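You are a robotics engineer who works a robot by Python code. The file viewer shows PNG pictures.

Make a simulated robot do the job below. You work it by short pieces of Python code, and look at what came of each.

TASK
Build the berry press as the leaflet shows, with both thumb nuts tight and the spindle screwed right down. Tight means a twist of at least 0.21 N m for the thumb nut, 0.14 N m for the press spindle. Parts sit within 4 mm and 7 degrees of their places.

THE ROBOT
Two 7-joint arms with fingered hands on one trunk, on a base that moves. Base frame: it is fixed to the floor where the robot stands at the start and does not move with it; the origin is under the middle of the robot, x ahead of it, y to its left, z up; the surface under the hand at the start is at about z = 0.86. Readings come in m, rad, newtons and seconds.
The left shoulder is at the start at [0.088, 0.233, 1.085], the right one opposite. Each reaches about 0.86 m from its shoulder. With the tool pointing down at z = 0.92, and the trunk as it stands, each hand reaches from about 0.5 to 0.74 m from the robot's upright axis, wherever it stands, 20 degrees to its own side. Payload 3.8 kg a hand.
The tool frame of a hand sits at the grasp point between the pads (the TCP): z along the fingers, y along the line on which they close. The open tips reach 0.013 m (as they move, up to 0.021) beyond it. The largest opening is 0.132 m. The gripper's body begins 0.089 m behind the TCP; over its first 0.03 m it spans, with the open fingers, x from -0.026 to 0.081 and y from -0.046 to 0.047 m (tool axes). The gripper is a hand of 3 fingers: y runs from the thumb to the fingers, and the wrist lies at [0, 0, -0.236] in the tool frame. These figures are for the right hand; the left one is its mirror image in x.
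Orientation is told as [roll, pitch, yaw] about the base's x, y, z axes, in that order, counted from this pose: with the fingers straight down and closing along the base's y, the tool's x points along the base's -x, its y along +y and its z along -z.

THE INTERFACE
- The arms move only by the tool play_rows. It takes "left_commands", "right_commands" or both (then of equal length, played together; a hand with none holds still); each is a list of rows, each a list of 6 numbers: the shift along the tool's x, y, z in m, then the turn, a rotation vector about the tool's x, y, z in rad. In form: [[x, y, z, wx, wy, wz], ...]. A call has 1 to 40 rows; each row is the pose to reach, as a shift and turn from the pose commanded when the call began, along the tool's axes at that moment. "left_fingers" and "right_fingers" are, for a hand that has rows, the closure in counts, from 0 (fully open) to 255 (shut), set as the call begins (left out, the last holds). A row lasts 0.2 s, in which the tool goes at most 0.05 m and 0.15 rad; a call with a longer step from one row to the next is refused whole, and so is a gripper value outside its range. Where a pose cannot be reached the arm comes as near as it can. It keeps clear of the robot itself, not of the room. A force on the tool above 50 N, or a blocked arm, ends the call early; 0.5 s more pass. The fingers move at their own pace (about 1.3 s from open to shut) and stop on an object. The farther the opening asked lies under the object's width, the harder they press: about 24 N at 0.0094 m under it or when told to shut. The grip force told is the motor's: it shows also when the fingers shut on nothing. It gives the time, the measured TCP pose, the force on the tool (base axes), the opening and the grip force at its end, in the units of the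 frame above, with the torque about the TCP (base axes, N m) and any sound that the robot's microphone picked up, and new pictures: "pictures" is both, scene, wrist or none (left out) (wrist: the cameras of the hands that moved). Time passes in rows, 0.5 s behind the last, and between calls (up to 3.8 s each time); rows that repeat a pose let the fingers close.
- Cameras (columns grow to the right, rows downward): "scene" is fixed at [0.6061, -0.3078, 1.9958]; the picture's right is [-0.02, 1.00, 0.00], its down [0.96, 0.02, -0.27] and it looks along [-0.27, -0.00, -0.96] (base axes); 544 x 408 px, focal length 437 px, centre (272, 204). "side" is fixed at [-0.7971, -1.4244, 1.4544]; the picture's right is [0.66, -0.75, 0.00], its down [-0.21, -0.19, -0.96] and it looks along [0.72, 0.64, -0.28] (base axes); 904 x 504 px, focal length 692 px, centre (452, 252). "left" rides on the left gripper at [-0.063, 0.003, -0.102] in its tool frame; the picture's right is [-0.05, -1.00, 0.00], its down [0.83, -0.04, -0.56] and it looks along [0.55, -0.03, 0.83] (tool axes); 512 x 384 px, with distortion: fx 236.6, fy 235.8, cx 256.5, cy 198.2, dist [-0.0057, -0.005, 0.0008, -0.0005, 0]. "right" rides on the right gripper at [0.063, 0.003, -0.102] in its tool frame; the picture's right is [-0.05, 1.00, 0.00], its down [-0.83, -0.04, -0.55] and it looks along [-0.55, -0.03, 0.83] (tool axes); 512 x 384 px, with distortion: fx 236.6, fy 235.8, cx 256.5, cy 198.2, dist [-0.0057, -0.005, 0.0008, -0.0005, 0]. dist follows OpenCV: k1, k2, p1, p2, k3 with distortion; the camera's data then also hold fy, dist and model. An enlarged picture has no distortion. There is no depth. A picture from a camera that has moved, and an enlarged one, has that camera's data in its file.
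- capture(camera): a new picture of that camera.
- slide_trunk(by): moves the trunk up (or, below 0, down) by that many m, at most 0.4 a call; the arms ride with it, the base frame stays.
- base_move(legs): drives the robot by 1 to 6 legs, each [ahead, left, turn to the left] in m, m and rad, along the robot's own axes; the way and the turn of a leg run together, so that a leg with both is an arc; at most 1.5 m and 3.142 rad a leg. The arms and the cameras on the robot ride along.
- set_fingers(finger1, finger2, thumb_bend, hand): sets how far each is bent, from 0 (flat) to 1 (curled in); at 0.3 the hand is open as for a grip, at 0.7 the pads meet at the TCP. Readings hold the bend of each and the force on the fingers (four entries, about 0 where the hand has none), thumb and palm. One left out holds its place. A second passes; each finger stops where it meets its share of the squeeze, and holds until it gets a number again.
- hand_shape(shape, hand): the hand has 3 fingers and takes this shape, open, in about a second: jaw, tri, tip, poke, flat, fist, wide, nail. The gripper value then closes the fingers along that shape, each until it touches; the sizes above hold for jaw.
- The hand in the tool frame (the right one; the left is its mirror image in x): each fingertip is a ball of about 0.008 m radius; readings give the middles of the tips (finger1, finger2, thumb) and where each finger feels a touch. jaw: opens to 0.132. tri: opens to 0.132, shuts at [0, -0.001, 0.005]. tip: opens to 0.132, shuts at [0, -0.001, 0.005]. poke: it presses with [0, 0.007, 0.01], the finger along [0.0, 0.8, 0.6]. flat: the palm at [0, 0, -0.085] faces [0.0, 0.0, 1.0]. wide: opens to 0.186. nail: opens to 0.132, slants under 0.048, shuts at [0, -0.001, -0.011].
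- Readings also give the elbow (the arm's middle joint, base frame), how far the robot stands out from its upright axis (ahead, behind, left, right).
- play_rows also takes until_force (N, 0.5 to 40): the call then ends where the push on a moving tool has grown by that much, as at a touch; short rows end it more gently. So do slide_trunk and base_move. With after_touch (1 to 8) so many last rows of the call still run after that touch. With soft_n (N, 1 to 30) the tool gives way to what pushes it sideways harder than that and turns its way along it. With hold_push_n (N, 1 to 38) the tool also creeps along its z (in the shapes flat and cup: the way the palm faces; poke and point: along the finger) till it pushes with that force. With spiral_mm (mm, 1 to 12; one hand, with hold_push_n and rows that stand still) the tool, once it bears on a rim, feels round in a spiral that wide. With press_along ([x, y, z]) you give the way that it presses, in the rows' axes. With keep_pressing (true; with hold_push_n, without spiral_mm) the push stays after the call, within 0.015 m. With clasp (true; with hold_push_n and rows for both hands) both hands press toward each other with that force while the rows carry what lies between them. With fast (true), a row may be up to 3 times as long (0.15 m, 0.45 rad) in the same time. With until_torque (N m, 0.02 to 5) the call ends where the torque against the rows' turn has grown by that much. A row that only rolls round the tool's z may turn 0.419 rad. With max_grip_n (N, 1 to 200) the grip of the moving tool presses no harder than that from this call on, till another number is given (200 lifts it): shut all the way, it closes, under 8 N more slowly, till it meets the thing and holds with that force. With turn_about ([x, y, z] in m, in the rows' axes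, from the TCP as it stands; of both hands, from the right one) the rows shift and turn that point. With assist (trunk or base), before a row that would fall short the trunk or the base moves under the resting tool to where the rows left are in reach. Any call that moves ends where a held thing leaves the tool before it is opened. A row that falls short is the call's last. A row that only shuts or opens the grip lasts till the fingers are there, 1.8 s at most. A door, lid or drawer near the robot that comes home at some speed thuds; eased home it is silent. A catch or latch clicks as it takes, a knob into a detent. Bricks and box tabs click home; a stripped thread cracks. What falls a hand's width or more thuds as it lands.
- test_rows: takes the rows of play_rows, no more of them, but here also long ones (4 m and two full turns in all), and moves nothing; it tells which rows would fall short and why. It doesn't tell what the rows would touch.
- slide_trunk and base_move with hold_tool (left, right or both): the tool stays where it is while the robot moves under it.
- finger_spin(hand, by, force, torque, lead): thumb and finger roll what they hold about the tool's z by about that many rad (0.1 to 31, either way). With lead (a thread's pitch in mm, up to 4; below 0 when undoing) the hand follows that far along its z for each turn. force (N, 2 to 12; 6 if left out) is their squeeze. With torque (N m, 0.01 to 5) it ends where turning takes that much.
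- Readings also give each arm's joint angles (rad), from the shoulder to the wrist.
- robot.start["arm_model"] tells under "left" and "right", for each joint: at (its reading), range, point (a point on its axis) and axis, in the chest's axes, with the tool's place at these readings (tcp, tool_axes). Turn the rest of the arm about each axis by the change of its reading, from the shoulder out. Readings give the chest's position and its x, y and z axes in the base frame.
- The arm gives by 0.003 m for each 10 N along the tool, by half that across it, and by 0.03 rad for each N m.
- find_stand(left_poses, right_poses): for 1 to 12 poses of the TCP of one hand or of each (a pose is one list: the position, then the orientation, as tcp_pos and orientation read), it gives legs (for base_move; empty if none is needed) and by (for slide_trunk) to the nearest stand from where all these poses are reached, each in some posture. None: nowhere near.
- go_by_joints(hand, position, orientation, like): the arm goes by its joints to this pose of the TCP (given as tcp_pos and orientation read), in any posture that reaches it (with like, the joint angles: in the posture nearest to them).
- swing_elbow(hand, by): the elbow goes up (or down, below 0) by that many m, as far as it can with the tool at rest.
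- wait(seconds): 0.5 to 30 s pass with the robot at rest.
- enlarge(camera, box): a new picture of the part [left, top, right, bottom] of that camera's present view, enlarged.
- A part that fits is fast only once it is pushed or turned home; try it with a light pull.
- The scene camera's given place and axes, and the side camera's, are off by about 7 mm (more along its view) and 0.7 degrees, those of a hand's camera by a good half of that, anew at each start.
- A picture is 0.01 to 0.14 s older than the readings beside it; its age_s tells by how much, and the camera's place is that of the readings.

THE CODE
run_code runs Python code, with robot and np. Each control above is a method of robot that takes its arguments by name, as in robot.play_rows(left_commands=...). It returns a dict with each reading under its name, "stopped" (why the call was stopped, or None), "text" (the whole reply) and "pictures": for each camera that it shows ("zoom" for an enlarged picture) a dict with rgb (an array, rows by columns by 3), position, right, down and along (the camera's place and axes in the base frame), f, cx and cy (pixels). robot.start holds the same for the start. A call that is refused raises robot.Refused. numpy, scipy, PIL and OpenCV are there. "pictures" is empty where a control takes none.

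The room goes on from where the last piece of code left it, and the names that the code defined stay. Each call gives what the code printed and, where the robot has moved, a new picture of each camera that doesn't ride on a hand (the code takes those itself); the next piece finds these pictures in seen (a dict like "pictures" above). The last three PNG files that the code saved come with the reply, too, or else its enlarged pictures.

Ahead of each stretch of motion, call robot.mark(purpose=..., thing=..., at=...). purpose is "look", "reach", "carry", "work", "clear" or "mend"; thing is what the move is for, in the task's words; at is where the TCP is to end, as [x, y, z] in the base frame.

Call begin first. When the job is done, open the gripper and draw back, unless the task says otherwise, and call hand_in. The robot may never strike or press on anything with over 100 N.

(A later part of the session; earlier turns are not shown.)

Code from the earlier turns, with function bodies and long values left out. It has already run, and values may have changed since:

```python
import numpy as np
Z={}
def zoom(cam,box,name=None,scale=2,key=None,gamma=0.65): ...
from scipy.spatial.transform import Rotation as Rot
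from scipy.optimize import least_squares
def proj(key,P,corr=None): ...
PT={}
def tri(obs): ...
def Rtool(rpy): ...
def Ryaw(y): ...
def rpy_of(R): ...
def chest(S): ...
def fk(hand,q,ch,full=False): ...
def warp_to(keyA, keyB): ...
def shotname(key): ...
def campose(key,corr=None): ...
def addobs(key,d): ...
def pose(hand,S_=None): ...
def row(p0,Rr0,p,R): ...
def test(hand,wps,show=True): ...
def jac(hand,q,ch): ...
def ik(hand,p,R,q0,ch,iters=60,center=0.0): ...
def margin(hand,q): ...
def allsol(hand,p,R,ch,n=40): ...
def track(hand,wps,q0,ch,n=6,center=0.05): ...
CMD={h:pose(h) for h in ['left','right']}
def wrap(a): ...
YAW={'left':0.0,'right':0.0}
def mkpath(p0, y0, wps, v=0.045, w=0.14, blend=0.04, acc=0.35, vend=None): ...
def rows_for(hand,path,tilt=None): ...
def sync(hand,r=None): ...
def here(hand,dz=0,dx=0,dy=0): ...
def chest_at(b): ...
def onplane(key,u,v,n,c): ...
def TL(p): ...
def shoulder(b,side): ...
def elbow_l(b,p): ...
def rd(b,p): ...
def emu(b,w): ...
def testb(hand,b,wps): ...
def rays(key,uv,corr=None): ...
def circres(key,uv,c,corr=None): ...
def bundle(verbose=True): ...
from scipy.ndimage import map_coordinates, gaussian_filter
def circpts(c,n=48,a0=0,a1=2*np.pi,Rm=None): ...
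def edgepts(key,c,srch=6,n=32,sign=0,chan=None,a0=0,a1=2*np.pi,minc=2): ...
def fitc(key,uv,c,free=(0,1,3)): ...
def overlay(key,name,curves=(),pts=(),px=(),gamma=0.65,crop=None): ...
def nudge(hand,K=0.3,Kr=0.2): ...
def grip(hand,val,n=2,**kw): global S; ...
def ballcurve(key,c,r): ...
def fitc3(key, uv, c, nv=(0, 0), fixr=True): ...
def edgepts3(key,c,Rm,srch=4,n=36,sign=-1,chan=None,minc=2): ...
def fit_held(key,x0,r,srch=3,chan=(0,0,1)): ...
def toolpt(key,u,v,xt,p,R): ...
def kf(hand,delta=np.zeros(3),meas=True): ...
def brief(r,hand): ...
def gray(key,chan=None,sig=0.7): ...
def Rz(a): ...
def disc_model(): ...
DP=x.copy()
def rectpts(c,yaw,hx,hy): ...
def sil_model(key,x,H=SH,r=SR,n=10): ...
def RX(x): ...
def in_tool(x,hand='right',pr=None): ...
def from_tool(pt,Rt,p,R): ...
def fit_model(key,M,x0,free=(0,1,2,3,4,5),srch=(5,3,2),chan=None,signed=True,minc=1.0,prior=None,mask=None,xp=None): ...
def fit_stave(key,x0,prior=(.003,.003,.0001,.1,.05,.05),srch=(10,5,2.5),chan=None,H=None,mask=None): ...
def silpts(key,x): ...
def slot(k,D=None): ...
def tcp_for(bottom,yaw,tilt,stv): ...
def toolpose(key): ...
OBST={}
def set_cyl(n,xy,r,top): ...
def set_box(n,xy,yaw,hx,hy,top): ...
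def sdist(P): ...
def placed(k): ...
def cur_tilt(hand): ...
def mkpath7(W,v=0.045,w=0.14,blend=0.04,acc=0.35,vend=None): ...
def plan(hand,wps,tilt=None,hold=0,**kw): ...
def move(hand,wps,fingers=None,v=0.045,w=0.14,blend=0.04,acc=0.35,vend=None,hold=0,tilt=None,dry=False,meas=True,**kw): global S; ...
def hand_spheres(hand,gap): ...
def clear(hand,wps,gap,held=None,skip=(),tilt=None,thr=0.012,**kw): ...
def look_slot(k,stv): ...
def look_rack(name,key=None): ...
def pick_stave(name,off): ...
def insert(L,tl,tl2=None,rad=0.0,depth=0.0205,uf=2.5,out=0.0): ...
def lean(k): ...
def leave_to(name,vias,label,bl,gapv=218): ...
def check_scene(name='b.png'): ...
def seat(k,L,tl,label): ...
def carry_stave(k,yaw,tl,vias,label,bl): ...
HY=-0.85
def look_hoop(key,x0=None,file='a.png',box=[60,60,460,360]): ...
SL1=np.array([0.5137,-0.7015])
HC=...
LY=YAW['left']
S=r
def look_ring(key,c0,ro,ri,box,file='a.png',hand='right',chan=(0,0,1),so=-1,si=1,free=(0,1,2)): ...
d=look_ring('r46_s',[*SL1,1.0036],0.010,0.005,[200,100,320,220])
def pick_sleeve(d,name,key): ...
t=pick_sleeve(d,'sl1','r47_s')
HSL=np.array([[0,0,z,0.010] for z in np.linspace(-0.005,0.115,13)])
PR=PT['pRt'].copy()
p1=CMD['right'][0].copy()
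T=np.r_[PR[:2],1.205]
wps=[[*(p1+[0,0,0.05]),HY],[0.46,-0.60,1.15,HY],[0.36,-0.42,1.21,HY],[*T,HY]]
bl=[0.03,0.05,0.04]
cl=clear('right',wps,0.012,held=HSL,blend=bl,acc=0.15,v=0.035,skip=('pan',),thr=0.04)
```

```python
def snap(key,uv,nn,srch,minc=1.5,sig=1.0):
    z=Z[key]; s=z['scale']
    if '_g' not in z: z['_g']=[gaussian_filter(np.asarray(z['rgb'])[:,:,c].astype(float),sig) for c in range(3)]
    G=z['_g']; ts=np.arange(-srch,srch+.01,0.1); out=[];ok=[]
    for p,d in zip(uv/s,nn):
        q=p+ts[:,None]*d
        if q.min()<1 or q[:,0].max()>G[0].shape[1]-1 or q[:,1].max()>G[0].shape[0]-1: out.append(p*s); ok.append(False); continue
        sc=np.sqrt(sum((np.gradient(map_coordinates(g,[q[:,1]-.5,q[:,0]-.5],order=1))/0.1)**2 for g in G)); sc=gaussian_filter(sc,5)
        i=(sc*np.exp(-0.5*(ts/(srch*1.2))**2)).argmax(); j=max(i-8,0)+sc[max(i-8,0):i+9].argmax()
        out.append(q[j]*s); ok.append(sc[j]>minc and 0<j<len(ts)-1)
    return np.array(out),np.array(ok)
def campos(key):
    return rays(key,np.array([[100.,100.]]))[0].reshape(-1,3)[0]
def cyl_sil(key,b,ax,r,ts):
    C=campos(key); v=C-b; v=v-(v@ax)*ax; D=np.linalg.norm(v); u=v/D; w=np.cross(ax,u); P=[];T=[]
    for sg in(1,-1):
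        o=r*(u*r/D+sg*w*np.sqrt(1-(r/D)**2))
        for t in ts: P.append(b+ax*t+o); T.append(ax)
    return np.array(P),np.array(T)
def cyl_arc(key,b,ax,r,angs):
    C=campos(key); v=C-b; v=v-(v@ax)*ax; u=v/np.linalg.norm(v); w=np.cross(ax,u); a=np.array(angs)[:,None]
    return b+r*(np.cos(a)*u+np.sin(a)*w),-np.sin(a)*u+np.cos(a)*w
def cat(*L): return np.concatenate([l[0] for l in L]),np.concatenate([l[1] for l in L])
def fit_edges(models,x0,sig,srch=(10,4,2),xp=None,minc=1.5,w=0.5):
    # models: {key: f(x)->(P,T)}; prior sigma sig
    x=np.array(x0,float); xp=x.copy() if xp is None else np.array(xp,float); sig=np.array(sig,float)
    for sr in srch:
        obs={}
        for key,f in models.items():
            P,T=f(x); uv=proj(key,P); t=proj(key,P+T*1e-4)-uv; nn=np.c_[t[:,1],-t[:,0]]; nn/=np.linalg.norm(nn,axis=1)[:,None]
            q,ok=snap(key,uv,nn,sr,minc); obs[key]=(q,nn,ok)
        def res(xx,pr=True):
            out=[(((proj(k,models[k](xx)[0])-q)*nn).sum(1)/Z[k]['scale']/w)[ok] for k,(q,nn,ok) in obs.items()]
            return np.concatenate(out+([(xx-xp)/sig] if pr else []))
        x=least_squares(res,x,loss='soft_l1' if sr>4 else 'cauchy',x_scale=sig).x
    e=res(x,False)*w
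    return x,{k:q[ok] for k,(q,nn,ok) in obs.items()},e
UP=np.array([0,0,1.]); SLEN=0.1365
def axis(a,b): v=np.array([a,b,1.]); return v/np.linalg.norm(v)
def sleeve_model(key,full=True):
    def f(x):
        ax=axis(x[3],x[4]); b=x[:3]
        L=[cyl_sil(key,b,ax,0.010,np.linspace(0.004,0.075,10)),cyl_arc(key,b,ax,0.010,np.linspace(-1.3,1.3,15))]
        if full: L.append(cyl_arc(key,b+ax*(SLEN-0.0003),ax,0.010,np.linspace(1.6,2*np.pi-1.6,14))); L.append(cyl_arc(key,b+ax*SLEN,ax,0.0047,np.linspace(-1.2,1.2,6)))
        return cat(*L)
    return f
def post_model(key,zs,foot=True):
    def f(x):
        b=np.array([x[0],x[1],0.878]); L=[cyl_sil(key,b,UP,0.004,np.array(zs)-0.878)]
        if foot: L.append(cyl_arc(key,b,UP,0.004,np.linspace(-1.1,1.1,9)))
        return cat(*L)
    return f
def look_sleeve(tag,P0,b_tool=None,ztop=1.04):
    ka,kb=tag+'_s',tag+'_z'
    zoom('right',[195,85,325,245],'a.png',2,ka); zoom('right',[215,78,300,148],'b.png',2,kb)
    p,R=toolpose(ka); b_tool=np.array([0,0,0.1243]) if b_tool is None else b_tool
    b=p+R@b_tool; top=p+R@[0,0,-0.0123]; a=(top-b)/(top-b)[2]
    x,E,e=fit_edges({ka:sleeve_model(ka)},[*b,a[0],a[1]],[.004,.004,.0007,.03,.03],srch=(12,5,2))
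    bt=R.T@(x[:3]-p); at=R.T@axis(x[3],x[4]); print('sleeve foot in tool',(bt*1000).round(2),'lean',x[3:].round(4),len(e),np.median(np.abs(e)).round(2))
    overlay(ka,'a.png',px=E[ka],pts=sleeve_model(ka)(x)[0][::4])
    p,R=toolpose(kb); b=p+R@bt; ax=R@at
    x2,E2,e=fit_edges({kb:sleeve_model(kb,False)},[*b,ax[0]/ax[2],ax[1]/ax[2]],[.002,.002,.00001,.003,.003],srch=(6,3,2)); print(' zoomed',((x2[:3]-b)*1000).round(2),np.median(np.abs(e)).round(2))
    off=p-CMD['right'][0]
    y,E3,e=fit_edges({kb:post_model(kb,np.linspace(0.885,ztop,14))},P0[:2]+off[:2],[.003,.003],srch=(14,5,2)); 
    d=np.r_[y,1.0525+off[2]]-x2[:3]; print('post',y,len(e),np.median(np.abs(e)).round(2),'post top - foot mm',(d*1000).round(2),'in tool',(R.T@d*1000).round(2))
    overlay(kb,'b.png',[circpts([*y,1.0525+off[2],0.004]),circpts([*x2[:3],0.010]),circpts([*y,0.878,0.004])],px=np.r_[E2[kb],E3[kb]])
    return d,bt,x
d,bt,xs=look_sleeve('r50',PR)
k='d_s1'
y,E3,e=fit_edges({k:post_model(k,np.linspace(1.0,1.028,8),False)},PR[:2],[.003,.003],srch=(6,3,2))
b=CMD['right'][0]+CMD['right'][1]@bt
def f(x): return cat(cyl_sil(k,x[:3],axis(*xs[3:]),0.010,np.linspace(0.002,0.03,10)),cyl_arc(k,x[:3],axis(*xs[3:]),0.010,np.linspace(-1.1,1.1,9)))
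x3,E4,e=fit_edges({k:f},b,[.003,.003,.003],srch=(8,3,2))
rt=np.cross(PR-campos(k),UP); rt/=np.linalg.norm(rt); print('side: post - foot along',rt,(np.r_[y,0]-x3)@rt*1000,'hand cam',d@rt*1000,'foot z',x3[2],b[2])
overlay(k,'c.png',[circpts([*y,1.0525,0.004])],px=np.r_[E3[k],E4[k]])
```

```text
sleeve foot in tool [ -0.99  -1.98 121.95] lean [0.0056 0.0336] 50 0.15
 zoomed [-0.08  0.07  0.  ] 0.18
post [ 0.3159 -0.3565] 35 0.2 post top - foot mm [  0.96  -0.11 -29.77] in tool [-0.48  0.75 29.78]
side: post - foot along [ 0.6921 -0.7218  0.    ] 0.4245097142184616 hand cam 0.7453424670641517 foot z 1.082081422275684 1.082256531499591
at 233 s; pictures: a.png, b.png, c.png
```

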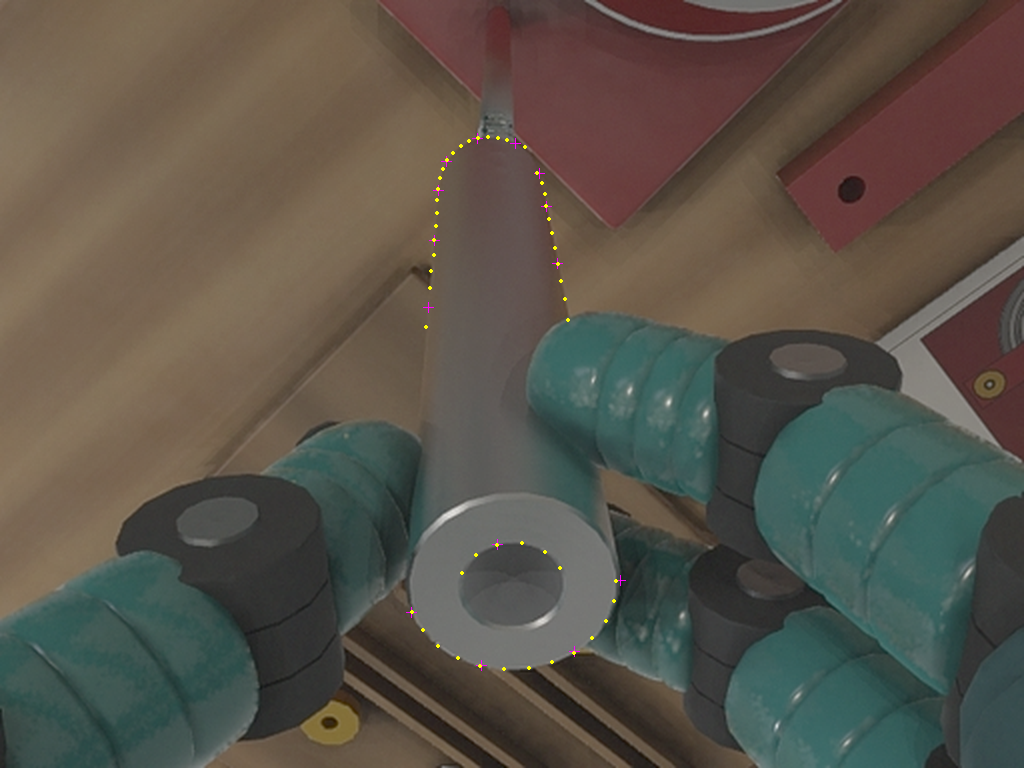

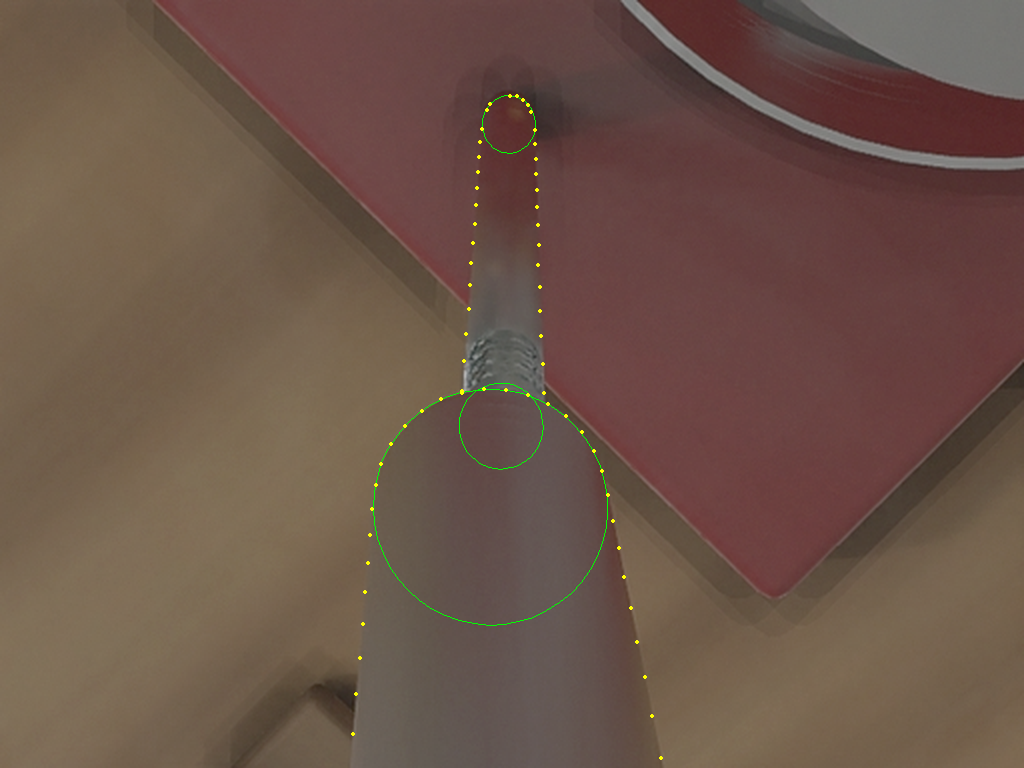

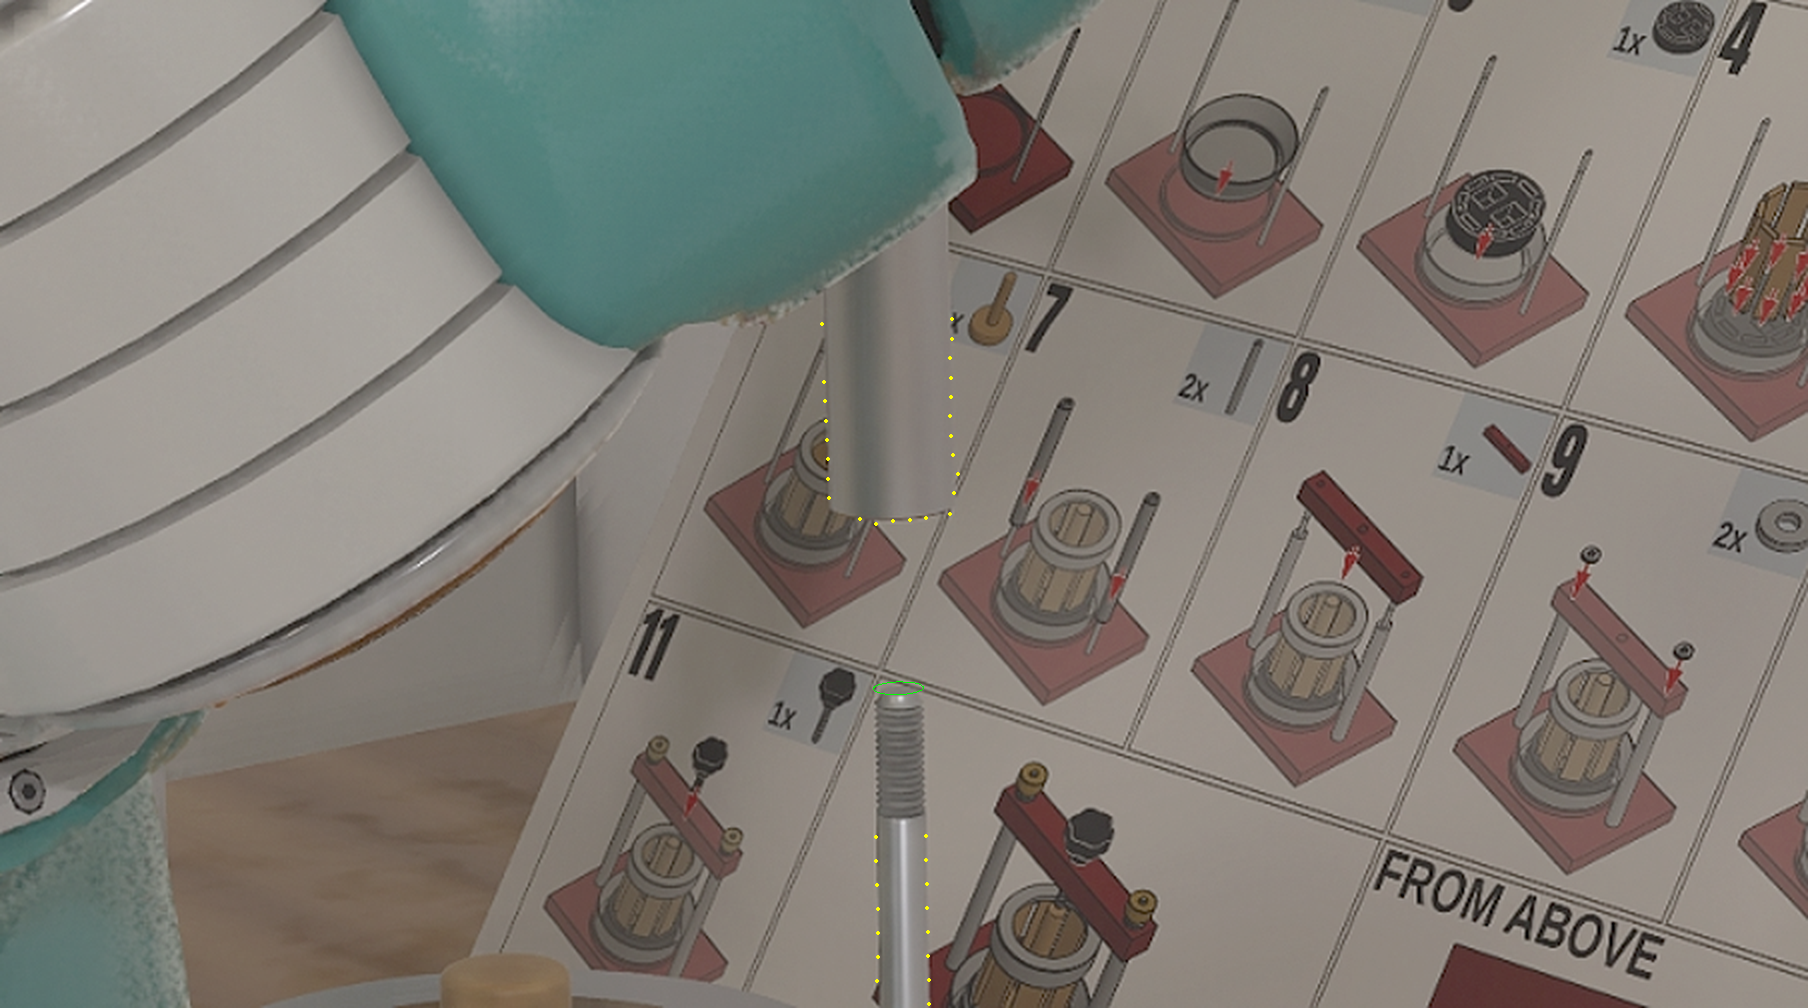

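```python
def align_wp(hand,pt_tool,shift,ax=None):
    p,R=CMD[hand]; foot=p+R@pt_tool+shift
    if ax is not None: R=Rot.from_rotvec(np.cross(ax,UP)).as_matrix()@R
    y=YAW[hand]; return np.r_[foot-R@pt_tool,y,Rot.from_matrix(Ryaw(y).T@R).as_rotvec()]
def side_off(bt,lean,P0=None,k='d_s1',zoff=0):
    zoom('side',[390,180,460,250],'c.png',2,k)
    y,E3,e=fit_edges({k:post_model(k,np.linspace(1.0,1.028,8),False)},PR[:2],[.003,.003],srch=(6,3,2))
    b=CMD['right'][0]+CMD['right'][1]@bt
    def f(x): return cat(cyl_sil(k,x[:3],axis(*lean),0.010,np.linspace(0.002,0.03,10)),cyl_arc(k,x[:3],axis(*lean),0.010,np.linspace(-1.1,1.1,9)))
    x3,E4,e=fit_edges({k:f},b,[.003,.003,.003],srch=(8,3,2))
    print('side: post - foot mm',round((np.r_[y,0]-x3)@rt*1000,2),'foot z',x3[2].round(4),b[2].round(4))
    overlay(k,'c.png',[circpts([*y,1.0525,0.004])],px=np.r_[E3[k],E4[k]]); return (np.r_[y,0]-x3)@rt
sh=d-0.00015*rt+[0,0,0.003]
w=align_wp('right',bt,sh,axis(*xs[3:])); print(w)
move('right',[w],v=0.012,meas=False)
d,bt,xs=look_sleeve('r51',PR,bt,1.0); so=side_off(bt,xs[3:]); print('hand cam',d@rt*1000)
```

```text
[ 0.3155 -0.3587  1.1774 -0.85   -0.0261  0.0211  0.0001]
 t 234.5 stop: None | pos [ 0.3169 -0.3576  1.1758] rpy [0.022, 0.019, -0.852] F [-0.6, -0.6, -0.7] T [0.01, 0.03, 0.04] gap 0.0108 grip 15.3
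    right_touch : [[0.007, 0.0079, 0.0048], [-0.0071, 0.0061, 0.0041], [0.0013, -0.0093, 0.0035]]
   err mm [ 1.4  1.1 -1.6] mrad [-4.  2. -2.] q [2.122, 0.92, -1.204, 1.93, 2.147, -1.653, 0.747]
sleeve foot in tool [ -1.2   -2.04 122.18] lean [-0.0018  0.0016] 53 0.15
 zoomed [-0.07  0.1   0.  ] 0.11
post [ 0.3156 -0.3554] 37 0.28 post top - foot mm [-0.51  1.62 -2.74] in tool [1.52 0.62 2.77]
side: post - foot mm -1.29 foot z 1.0555 1.0552
hand cam -1.522344633235663
at 234 s; pictures: scene, side, a.png, b.png, c.png
```

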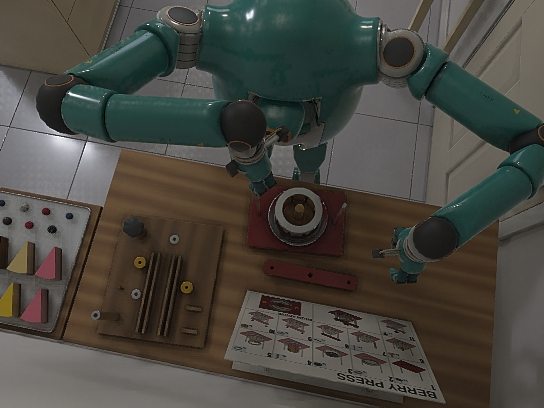

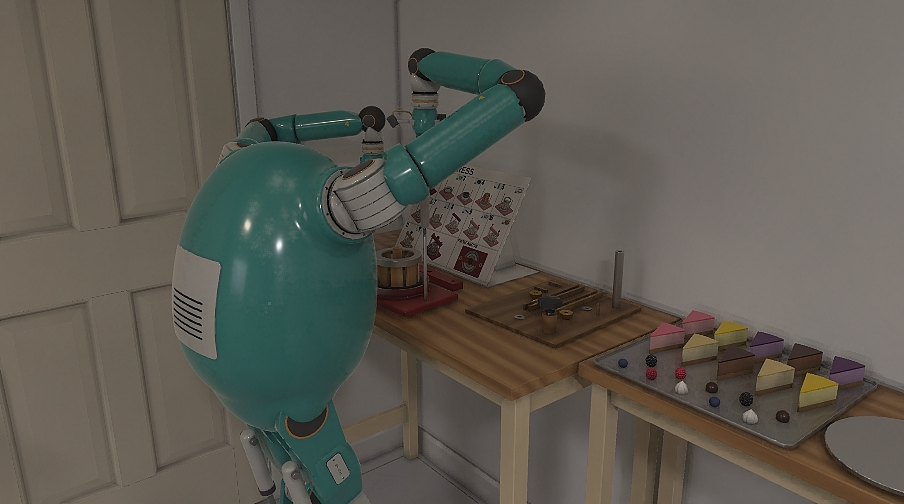

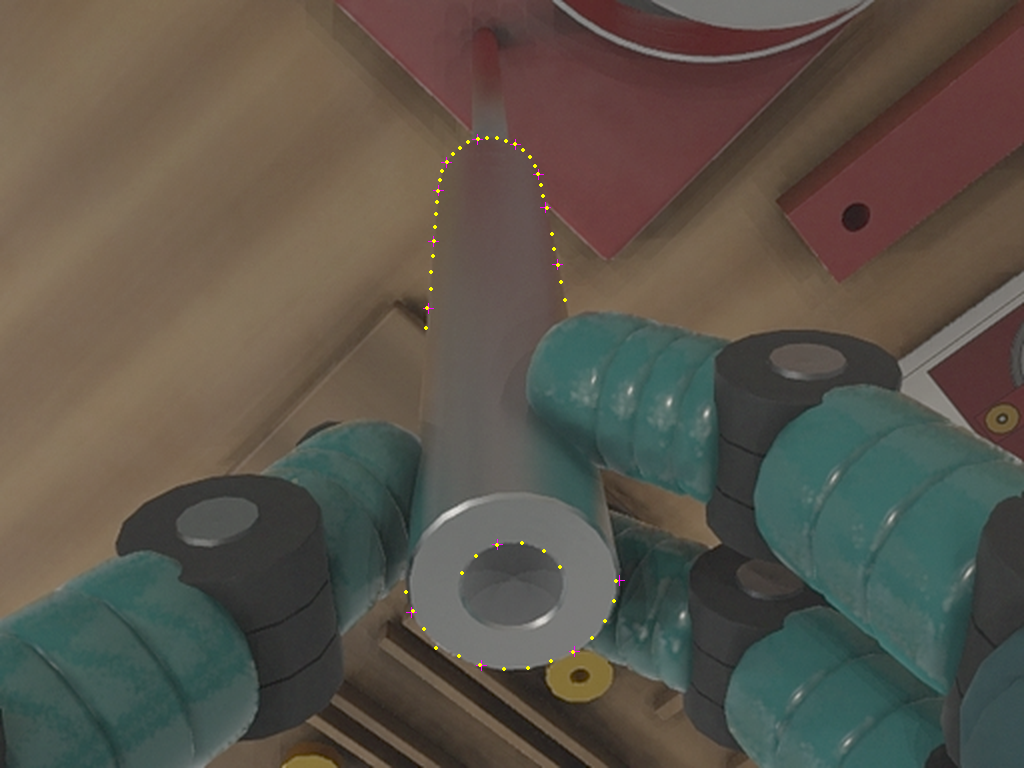

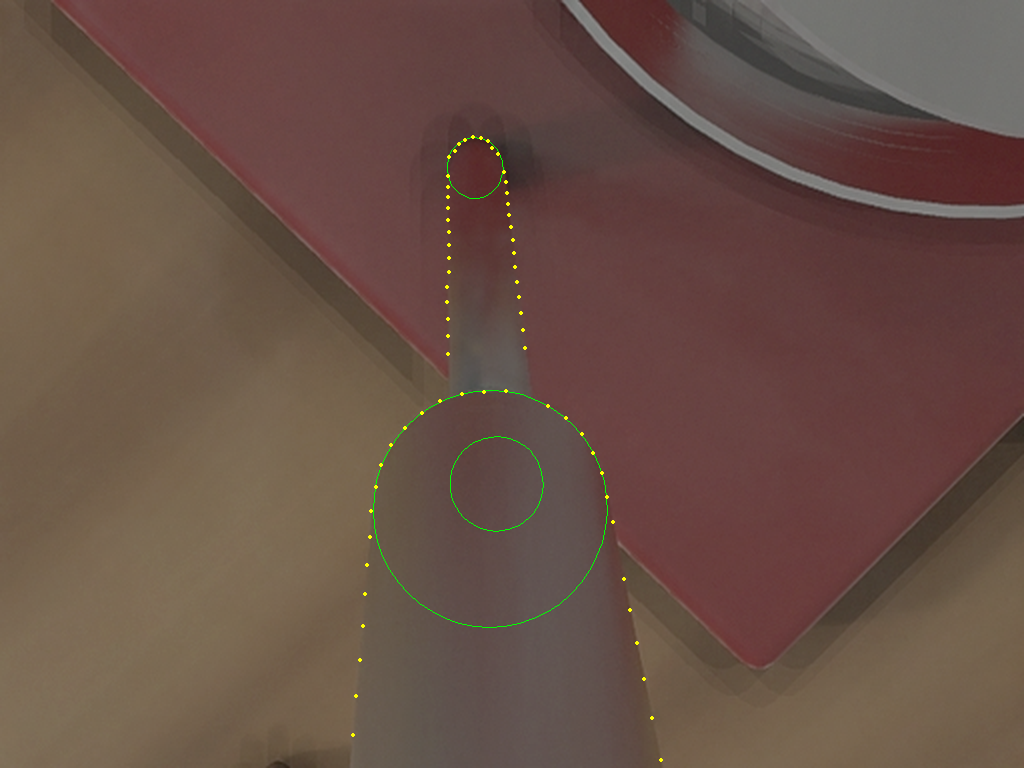

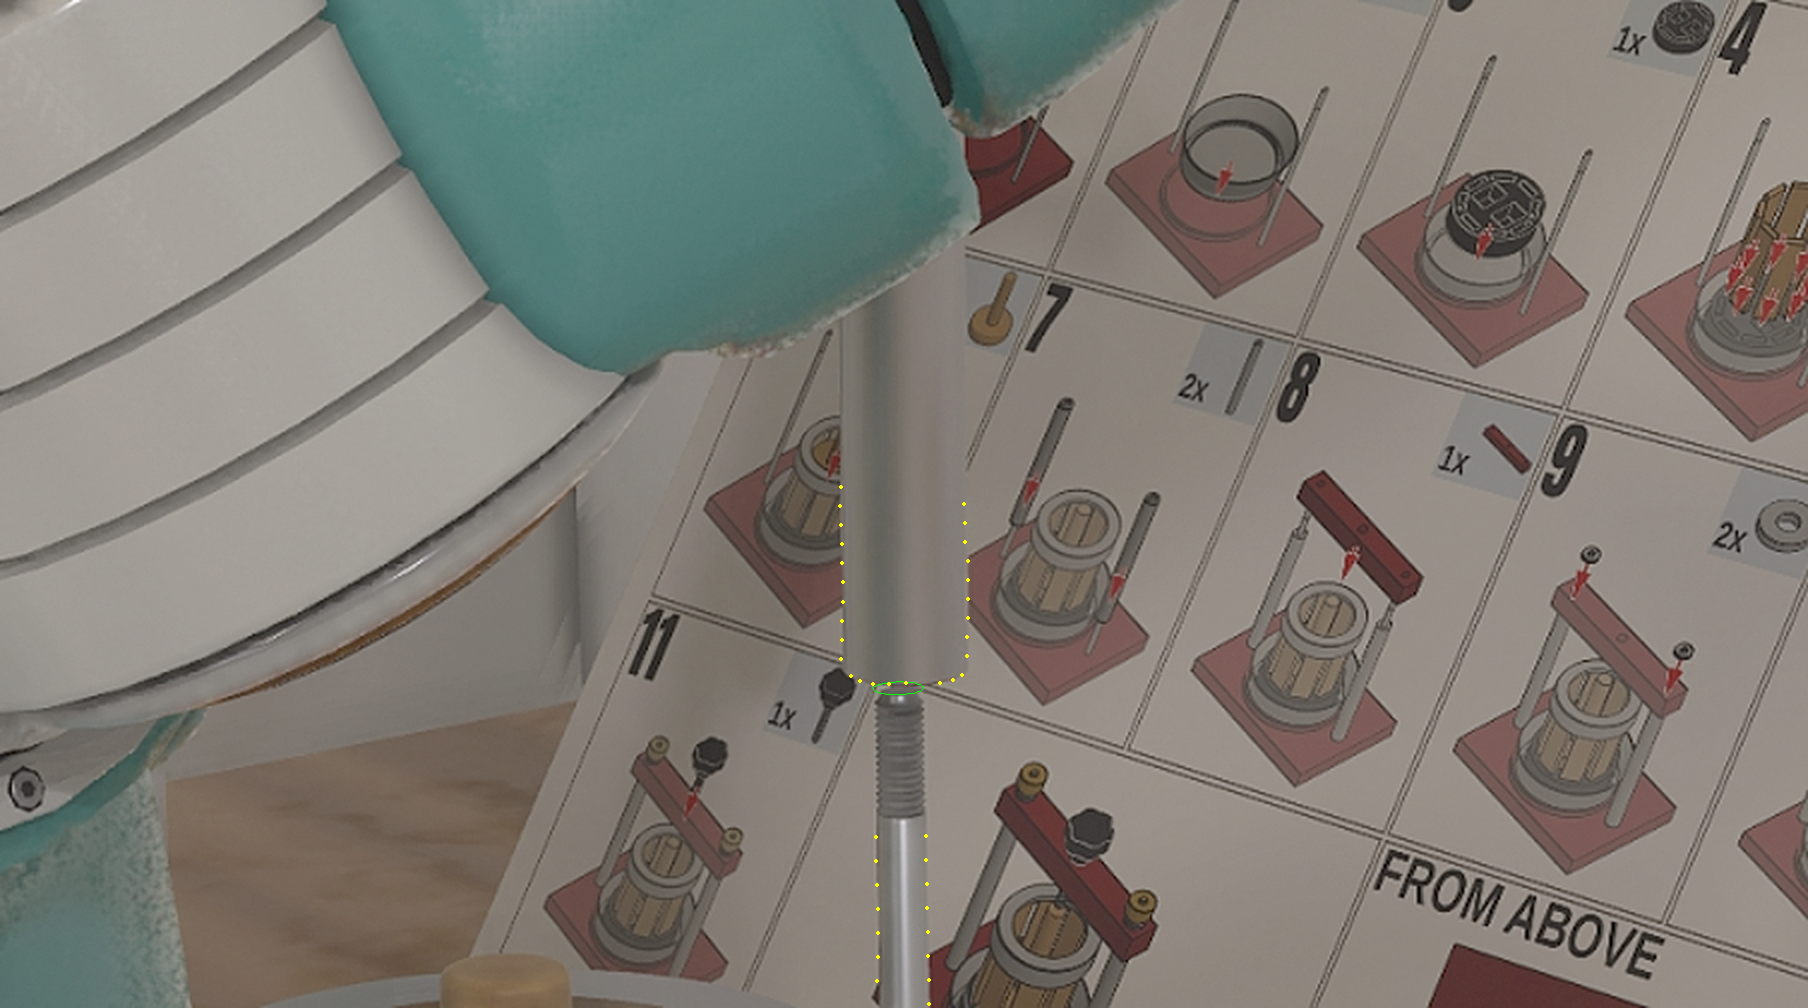

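```python
d,bt,xs=look_sleeve('r52',PR,bt,1.0); so=side_off(bt,xs[3:]); print('hand cam',d@rt*1000)
dd=d+rt*(so-d@rt)*0.7; t=cur_tilt('right'); p1=CMD['right'][0]+[dd[0],dd[1],0]
wps=[[*(p1-[0,0,0.0005]),HY,*t],[*(p1+[0,0,d[2]-0.015]),HY,*t]]
r=move('right',wps,v=0.003,acc=0.7,blend=0.0005,until_force=2.0,meas=False)
zoom('side',[390,180,460,250],'c.png',2,'d_s2')
```

```text
sleeve foot in tool [ -1.19  -2.04 122.15] lean [-0.0019  0.0016] 52 0.18
 zoomed [-0.07  0.09  0.  ] 0.18
post [ 0.3156 -0.3554] 37 0.22 post top - foot mm [-0.5   1.62 -2.76] in tool [1.52 0.62 2.8 ]
side: post - foot mm -1.29 foot z 1.0554 1.0553
hand cam -1.518288431832529
 t 236.2 stop: None | pos [ 0.3161 -0.3576  1.1595] rpy [0.022, 0.019, -0.852] F [0.0, -0.2, -0.8] T [-0.01, 0.0, -0.01] gap 0.0108 grip 16.2
    right_touch : [[0.0072, 0.008, 0.0057], [-0.0062, 0.0062, 0.0052], [0.0005, -0.0092, 0.0034]]
   err mm [ 1.  -0.4 -0.2] mrad [-4.  2. -2.] q [2.094, 0.916, -1.216, 1.967, 2.117, -1.621, 0.764]
at 236 s; pictures: scene, side, a.png, b.png, c.png
```

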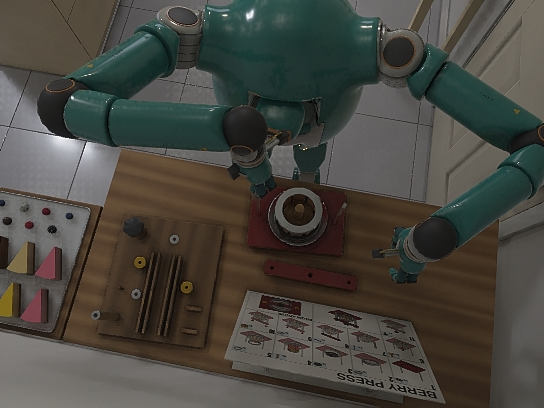

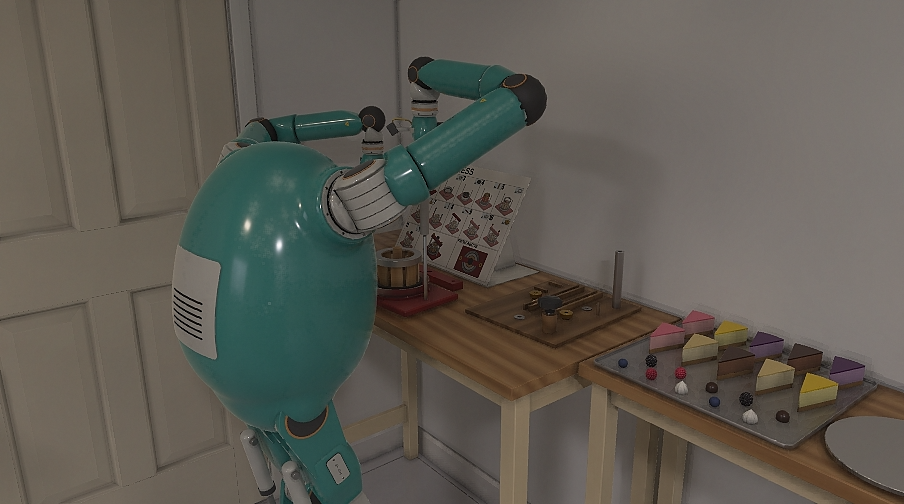

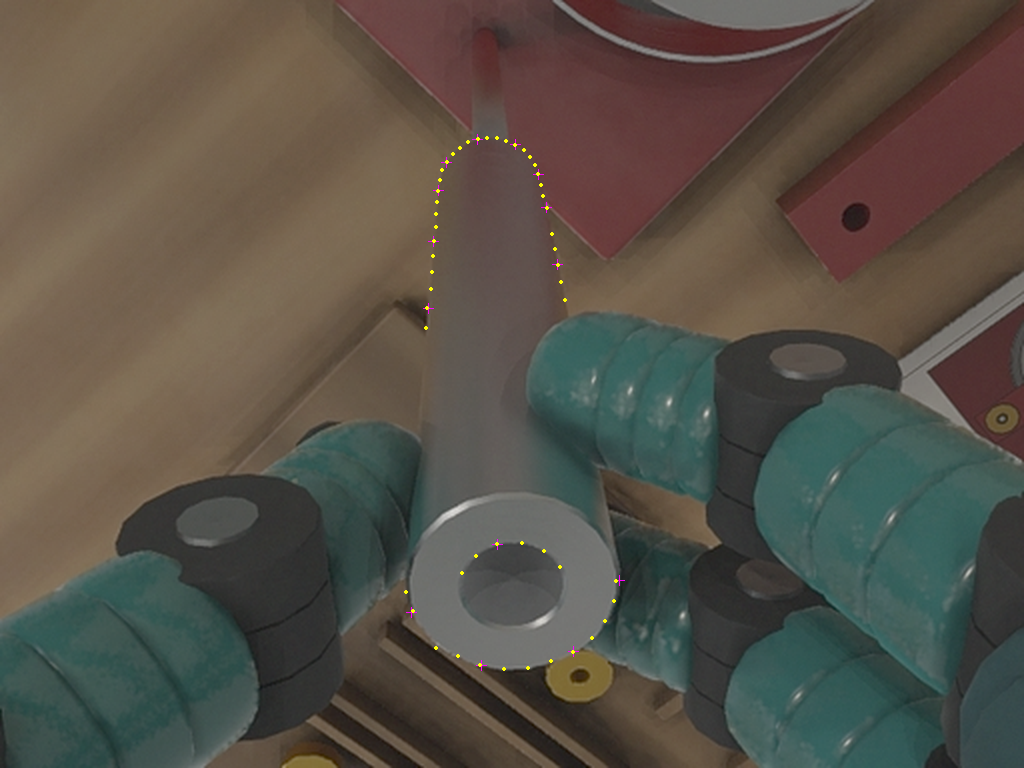

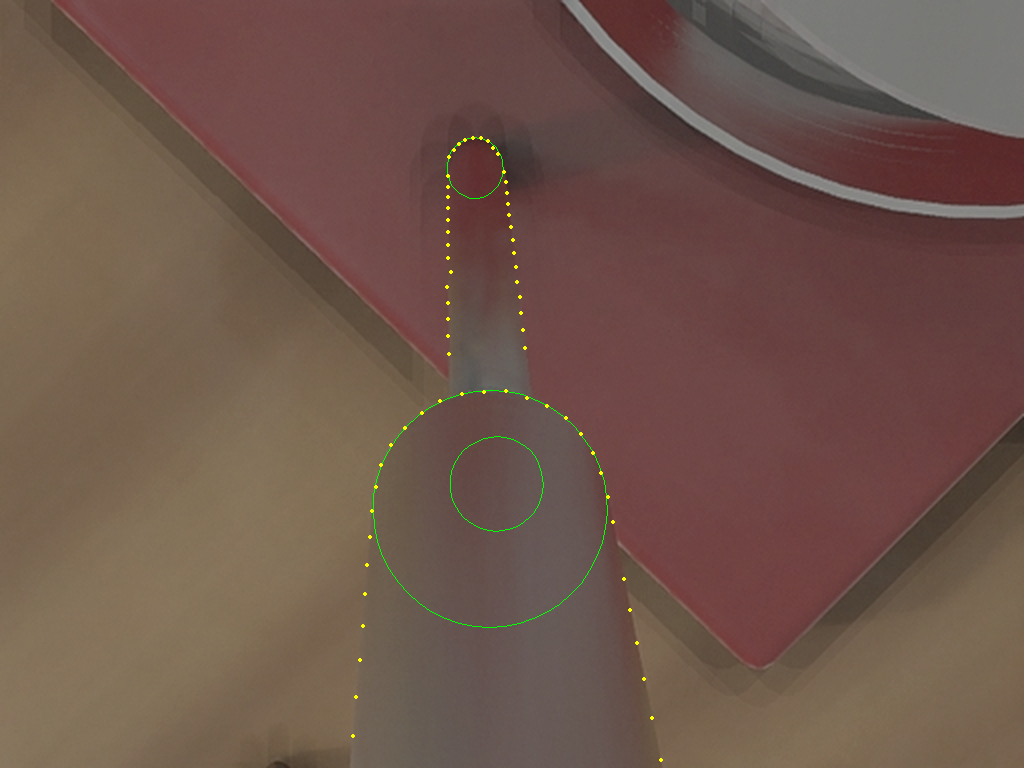

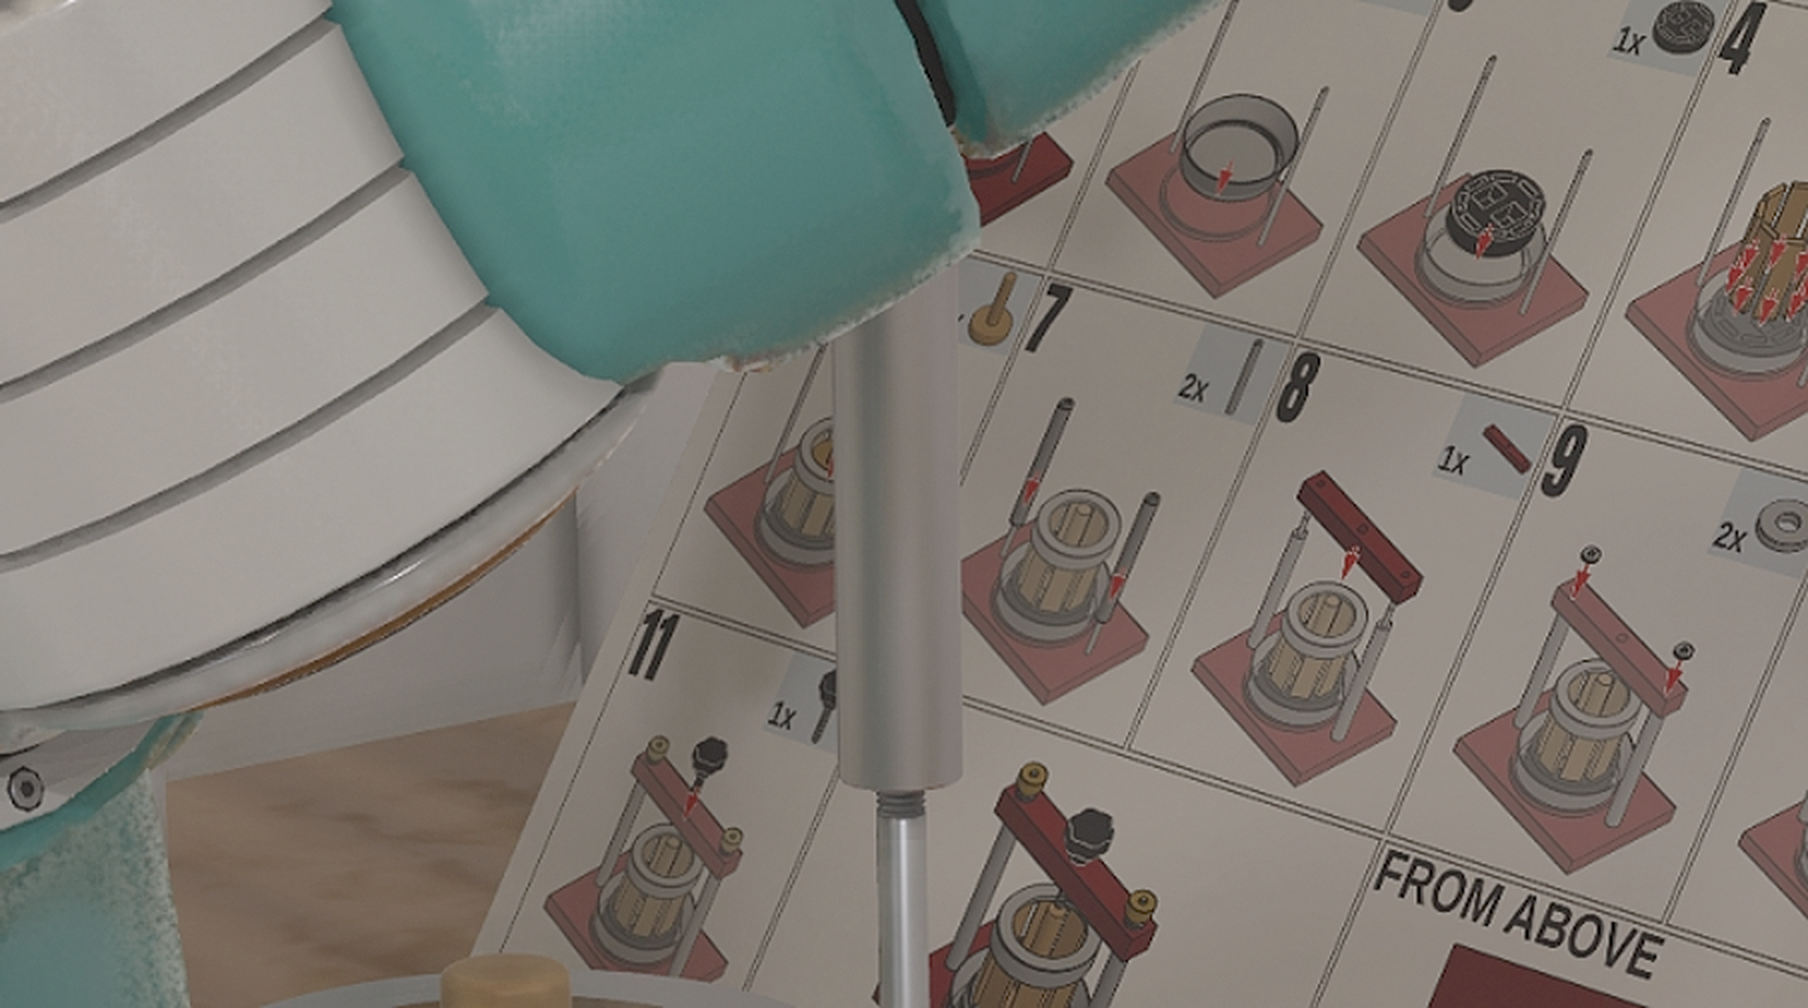

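```python
def lower_sleeve(bt):
    t=cur_tilt('right'); p1=CMD['right'][0].copy(); y=YAW['right']; zf=0.878+bt[2]
    r=move('right',[[*p1[:2],zf+0.008,y,*t]],v=0.014,acc=0.3,meas=False)
    if r['stopped'] or abs(r['right_force'][2])>4: return False
    r=move('right',[[*p1[:2],zf-0.004,y,*t]],v=0.003,acc=0.7,until_force=2.5,meas=False)
    print('foot z',r['right_tcp_pos'][2]-bt[2]); return r['right_tcp_pos'][2]-bt[2]<0.8815
if lower_sleeve(bt):
    robot.mark(purpose='clear',thing='sleeve',at=list(CMD['right'][0]+[0,0,0.08]))
    grip('right',185,1)
zoom('side',[385,205,475,325],'c.png',2,'d_s3')
```

```text
t 239.4 stop: None | pos [ 0.3165 -0.3559  1.0053] rpy [0.022, 0.019, -0.852] F [0.1, 0.4, -0.6] T [0.04, 0.01, -0.02] gap 0.0108 grip 16.1
    right_touch : [[0.0071, 0.0082, 0.0045], [-0.0074, 0.0058, 0.0038], [0.0011, -0.0085, 0.0034]]
   err mm [ 1.4  1.3 -2.9] mrad [-4.  2. -2.] q [1.878, 0.855, -1.41, 2.157, 1.787, -1.375, 0.881]
 t 241.0 stop: stopped in row 5 (right hand): the force on the tool changed by as much as was asked; the commanded pose now lies on the row's line, as far along as the tool got | pos [ 0.3154 -0.3586  0.9972] rpy [0.022, 0.019, -0.852] F [-0.2, -0.2, 0.1] T [-0.01, 0.0, -0.01] gap 0.0108 grip 16.0
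    right_touch : [[0.0075, 0.0079, 0.0045], [-0.0072, 0.005, 0.0046], [0.0011, -0.0092, 0.0045]]
foot z 0.8750489712780537
 t 242.2 stop: None | pos [ 0.3154 -0.3586  0.9971] rpy [0.022, 0.017, -0.852] F [0.01, -0.02, 0.39] T [-0.03, 0.01, 0.01] gap 0.0375 grip 0.1
   tips [[0.0112, 0.0269, 0.0048], [-0.0127, 0.0256, 0.0049], [0.0, -0.0278, 0.0044]] ff [0.0, 0.0, 0.1, 0.1, 0.0, 0.0] bend [0.59, 0.6, 0.59]
at 242 s; pictures: scene, side, c.png
```

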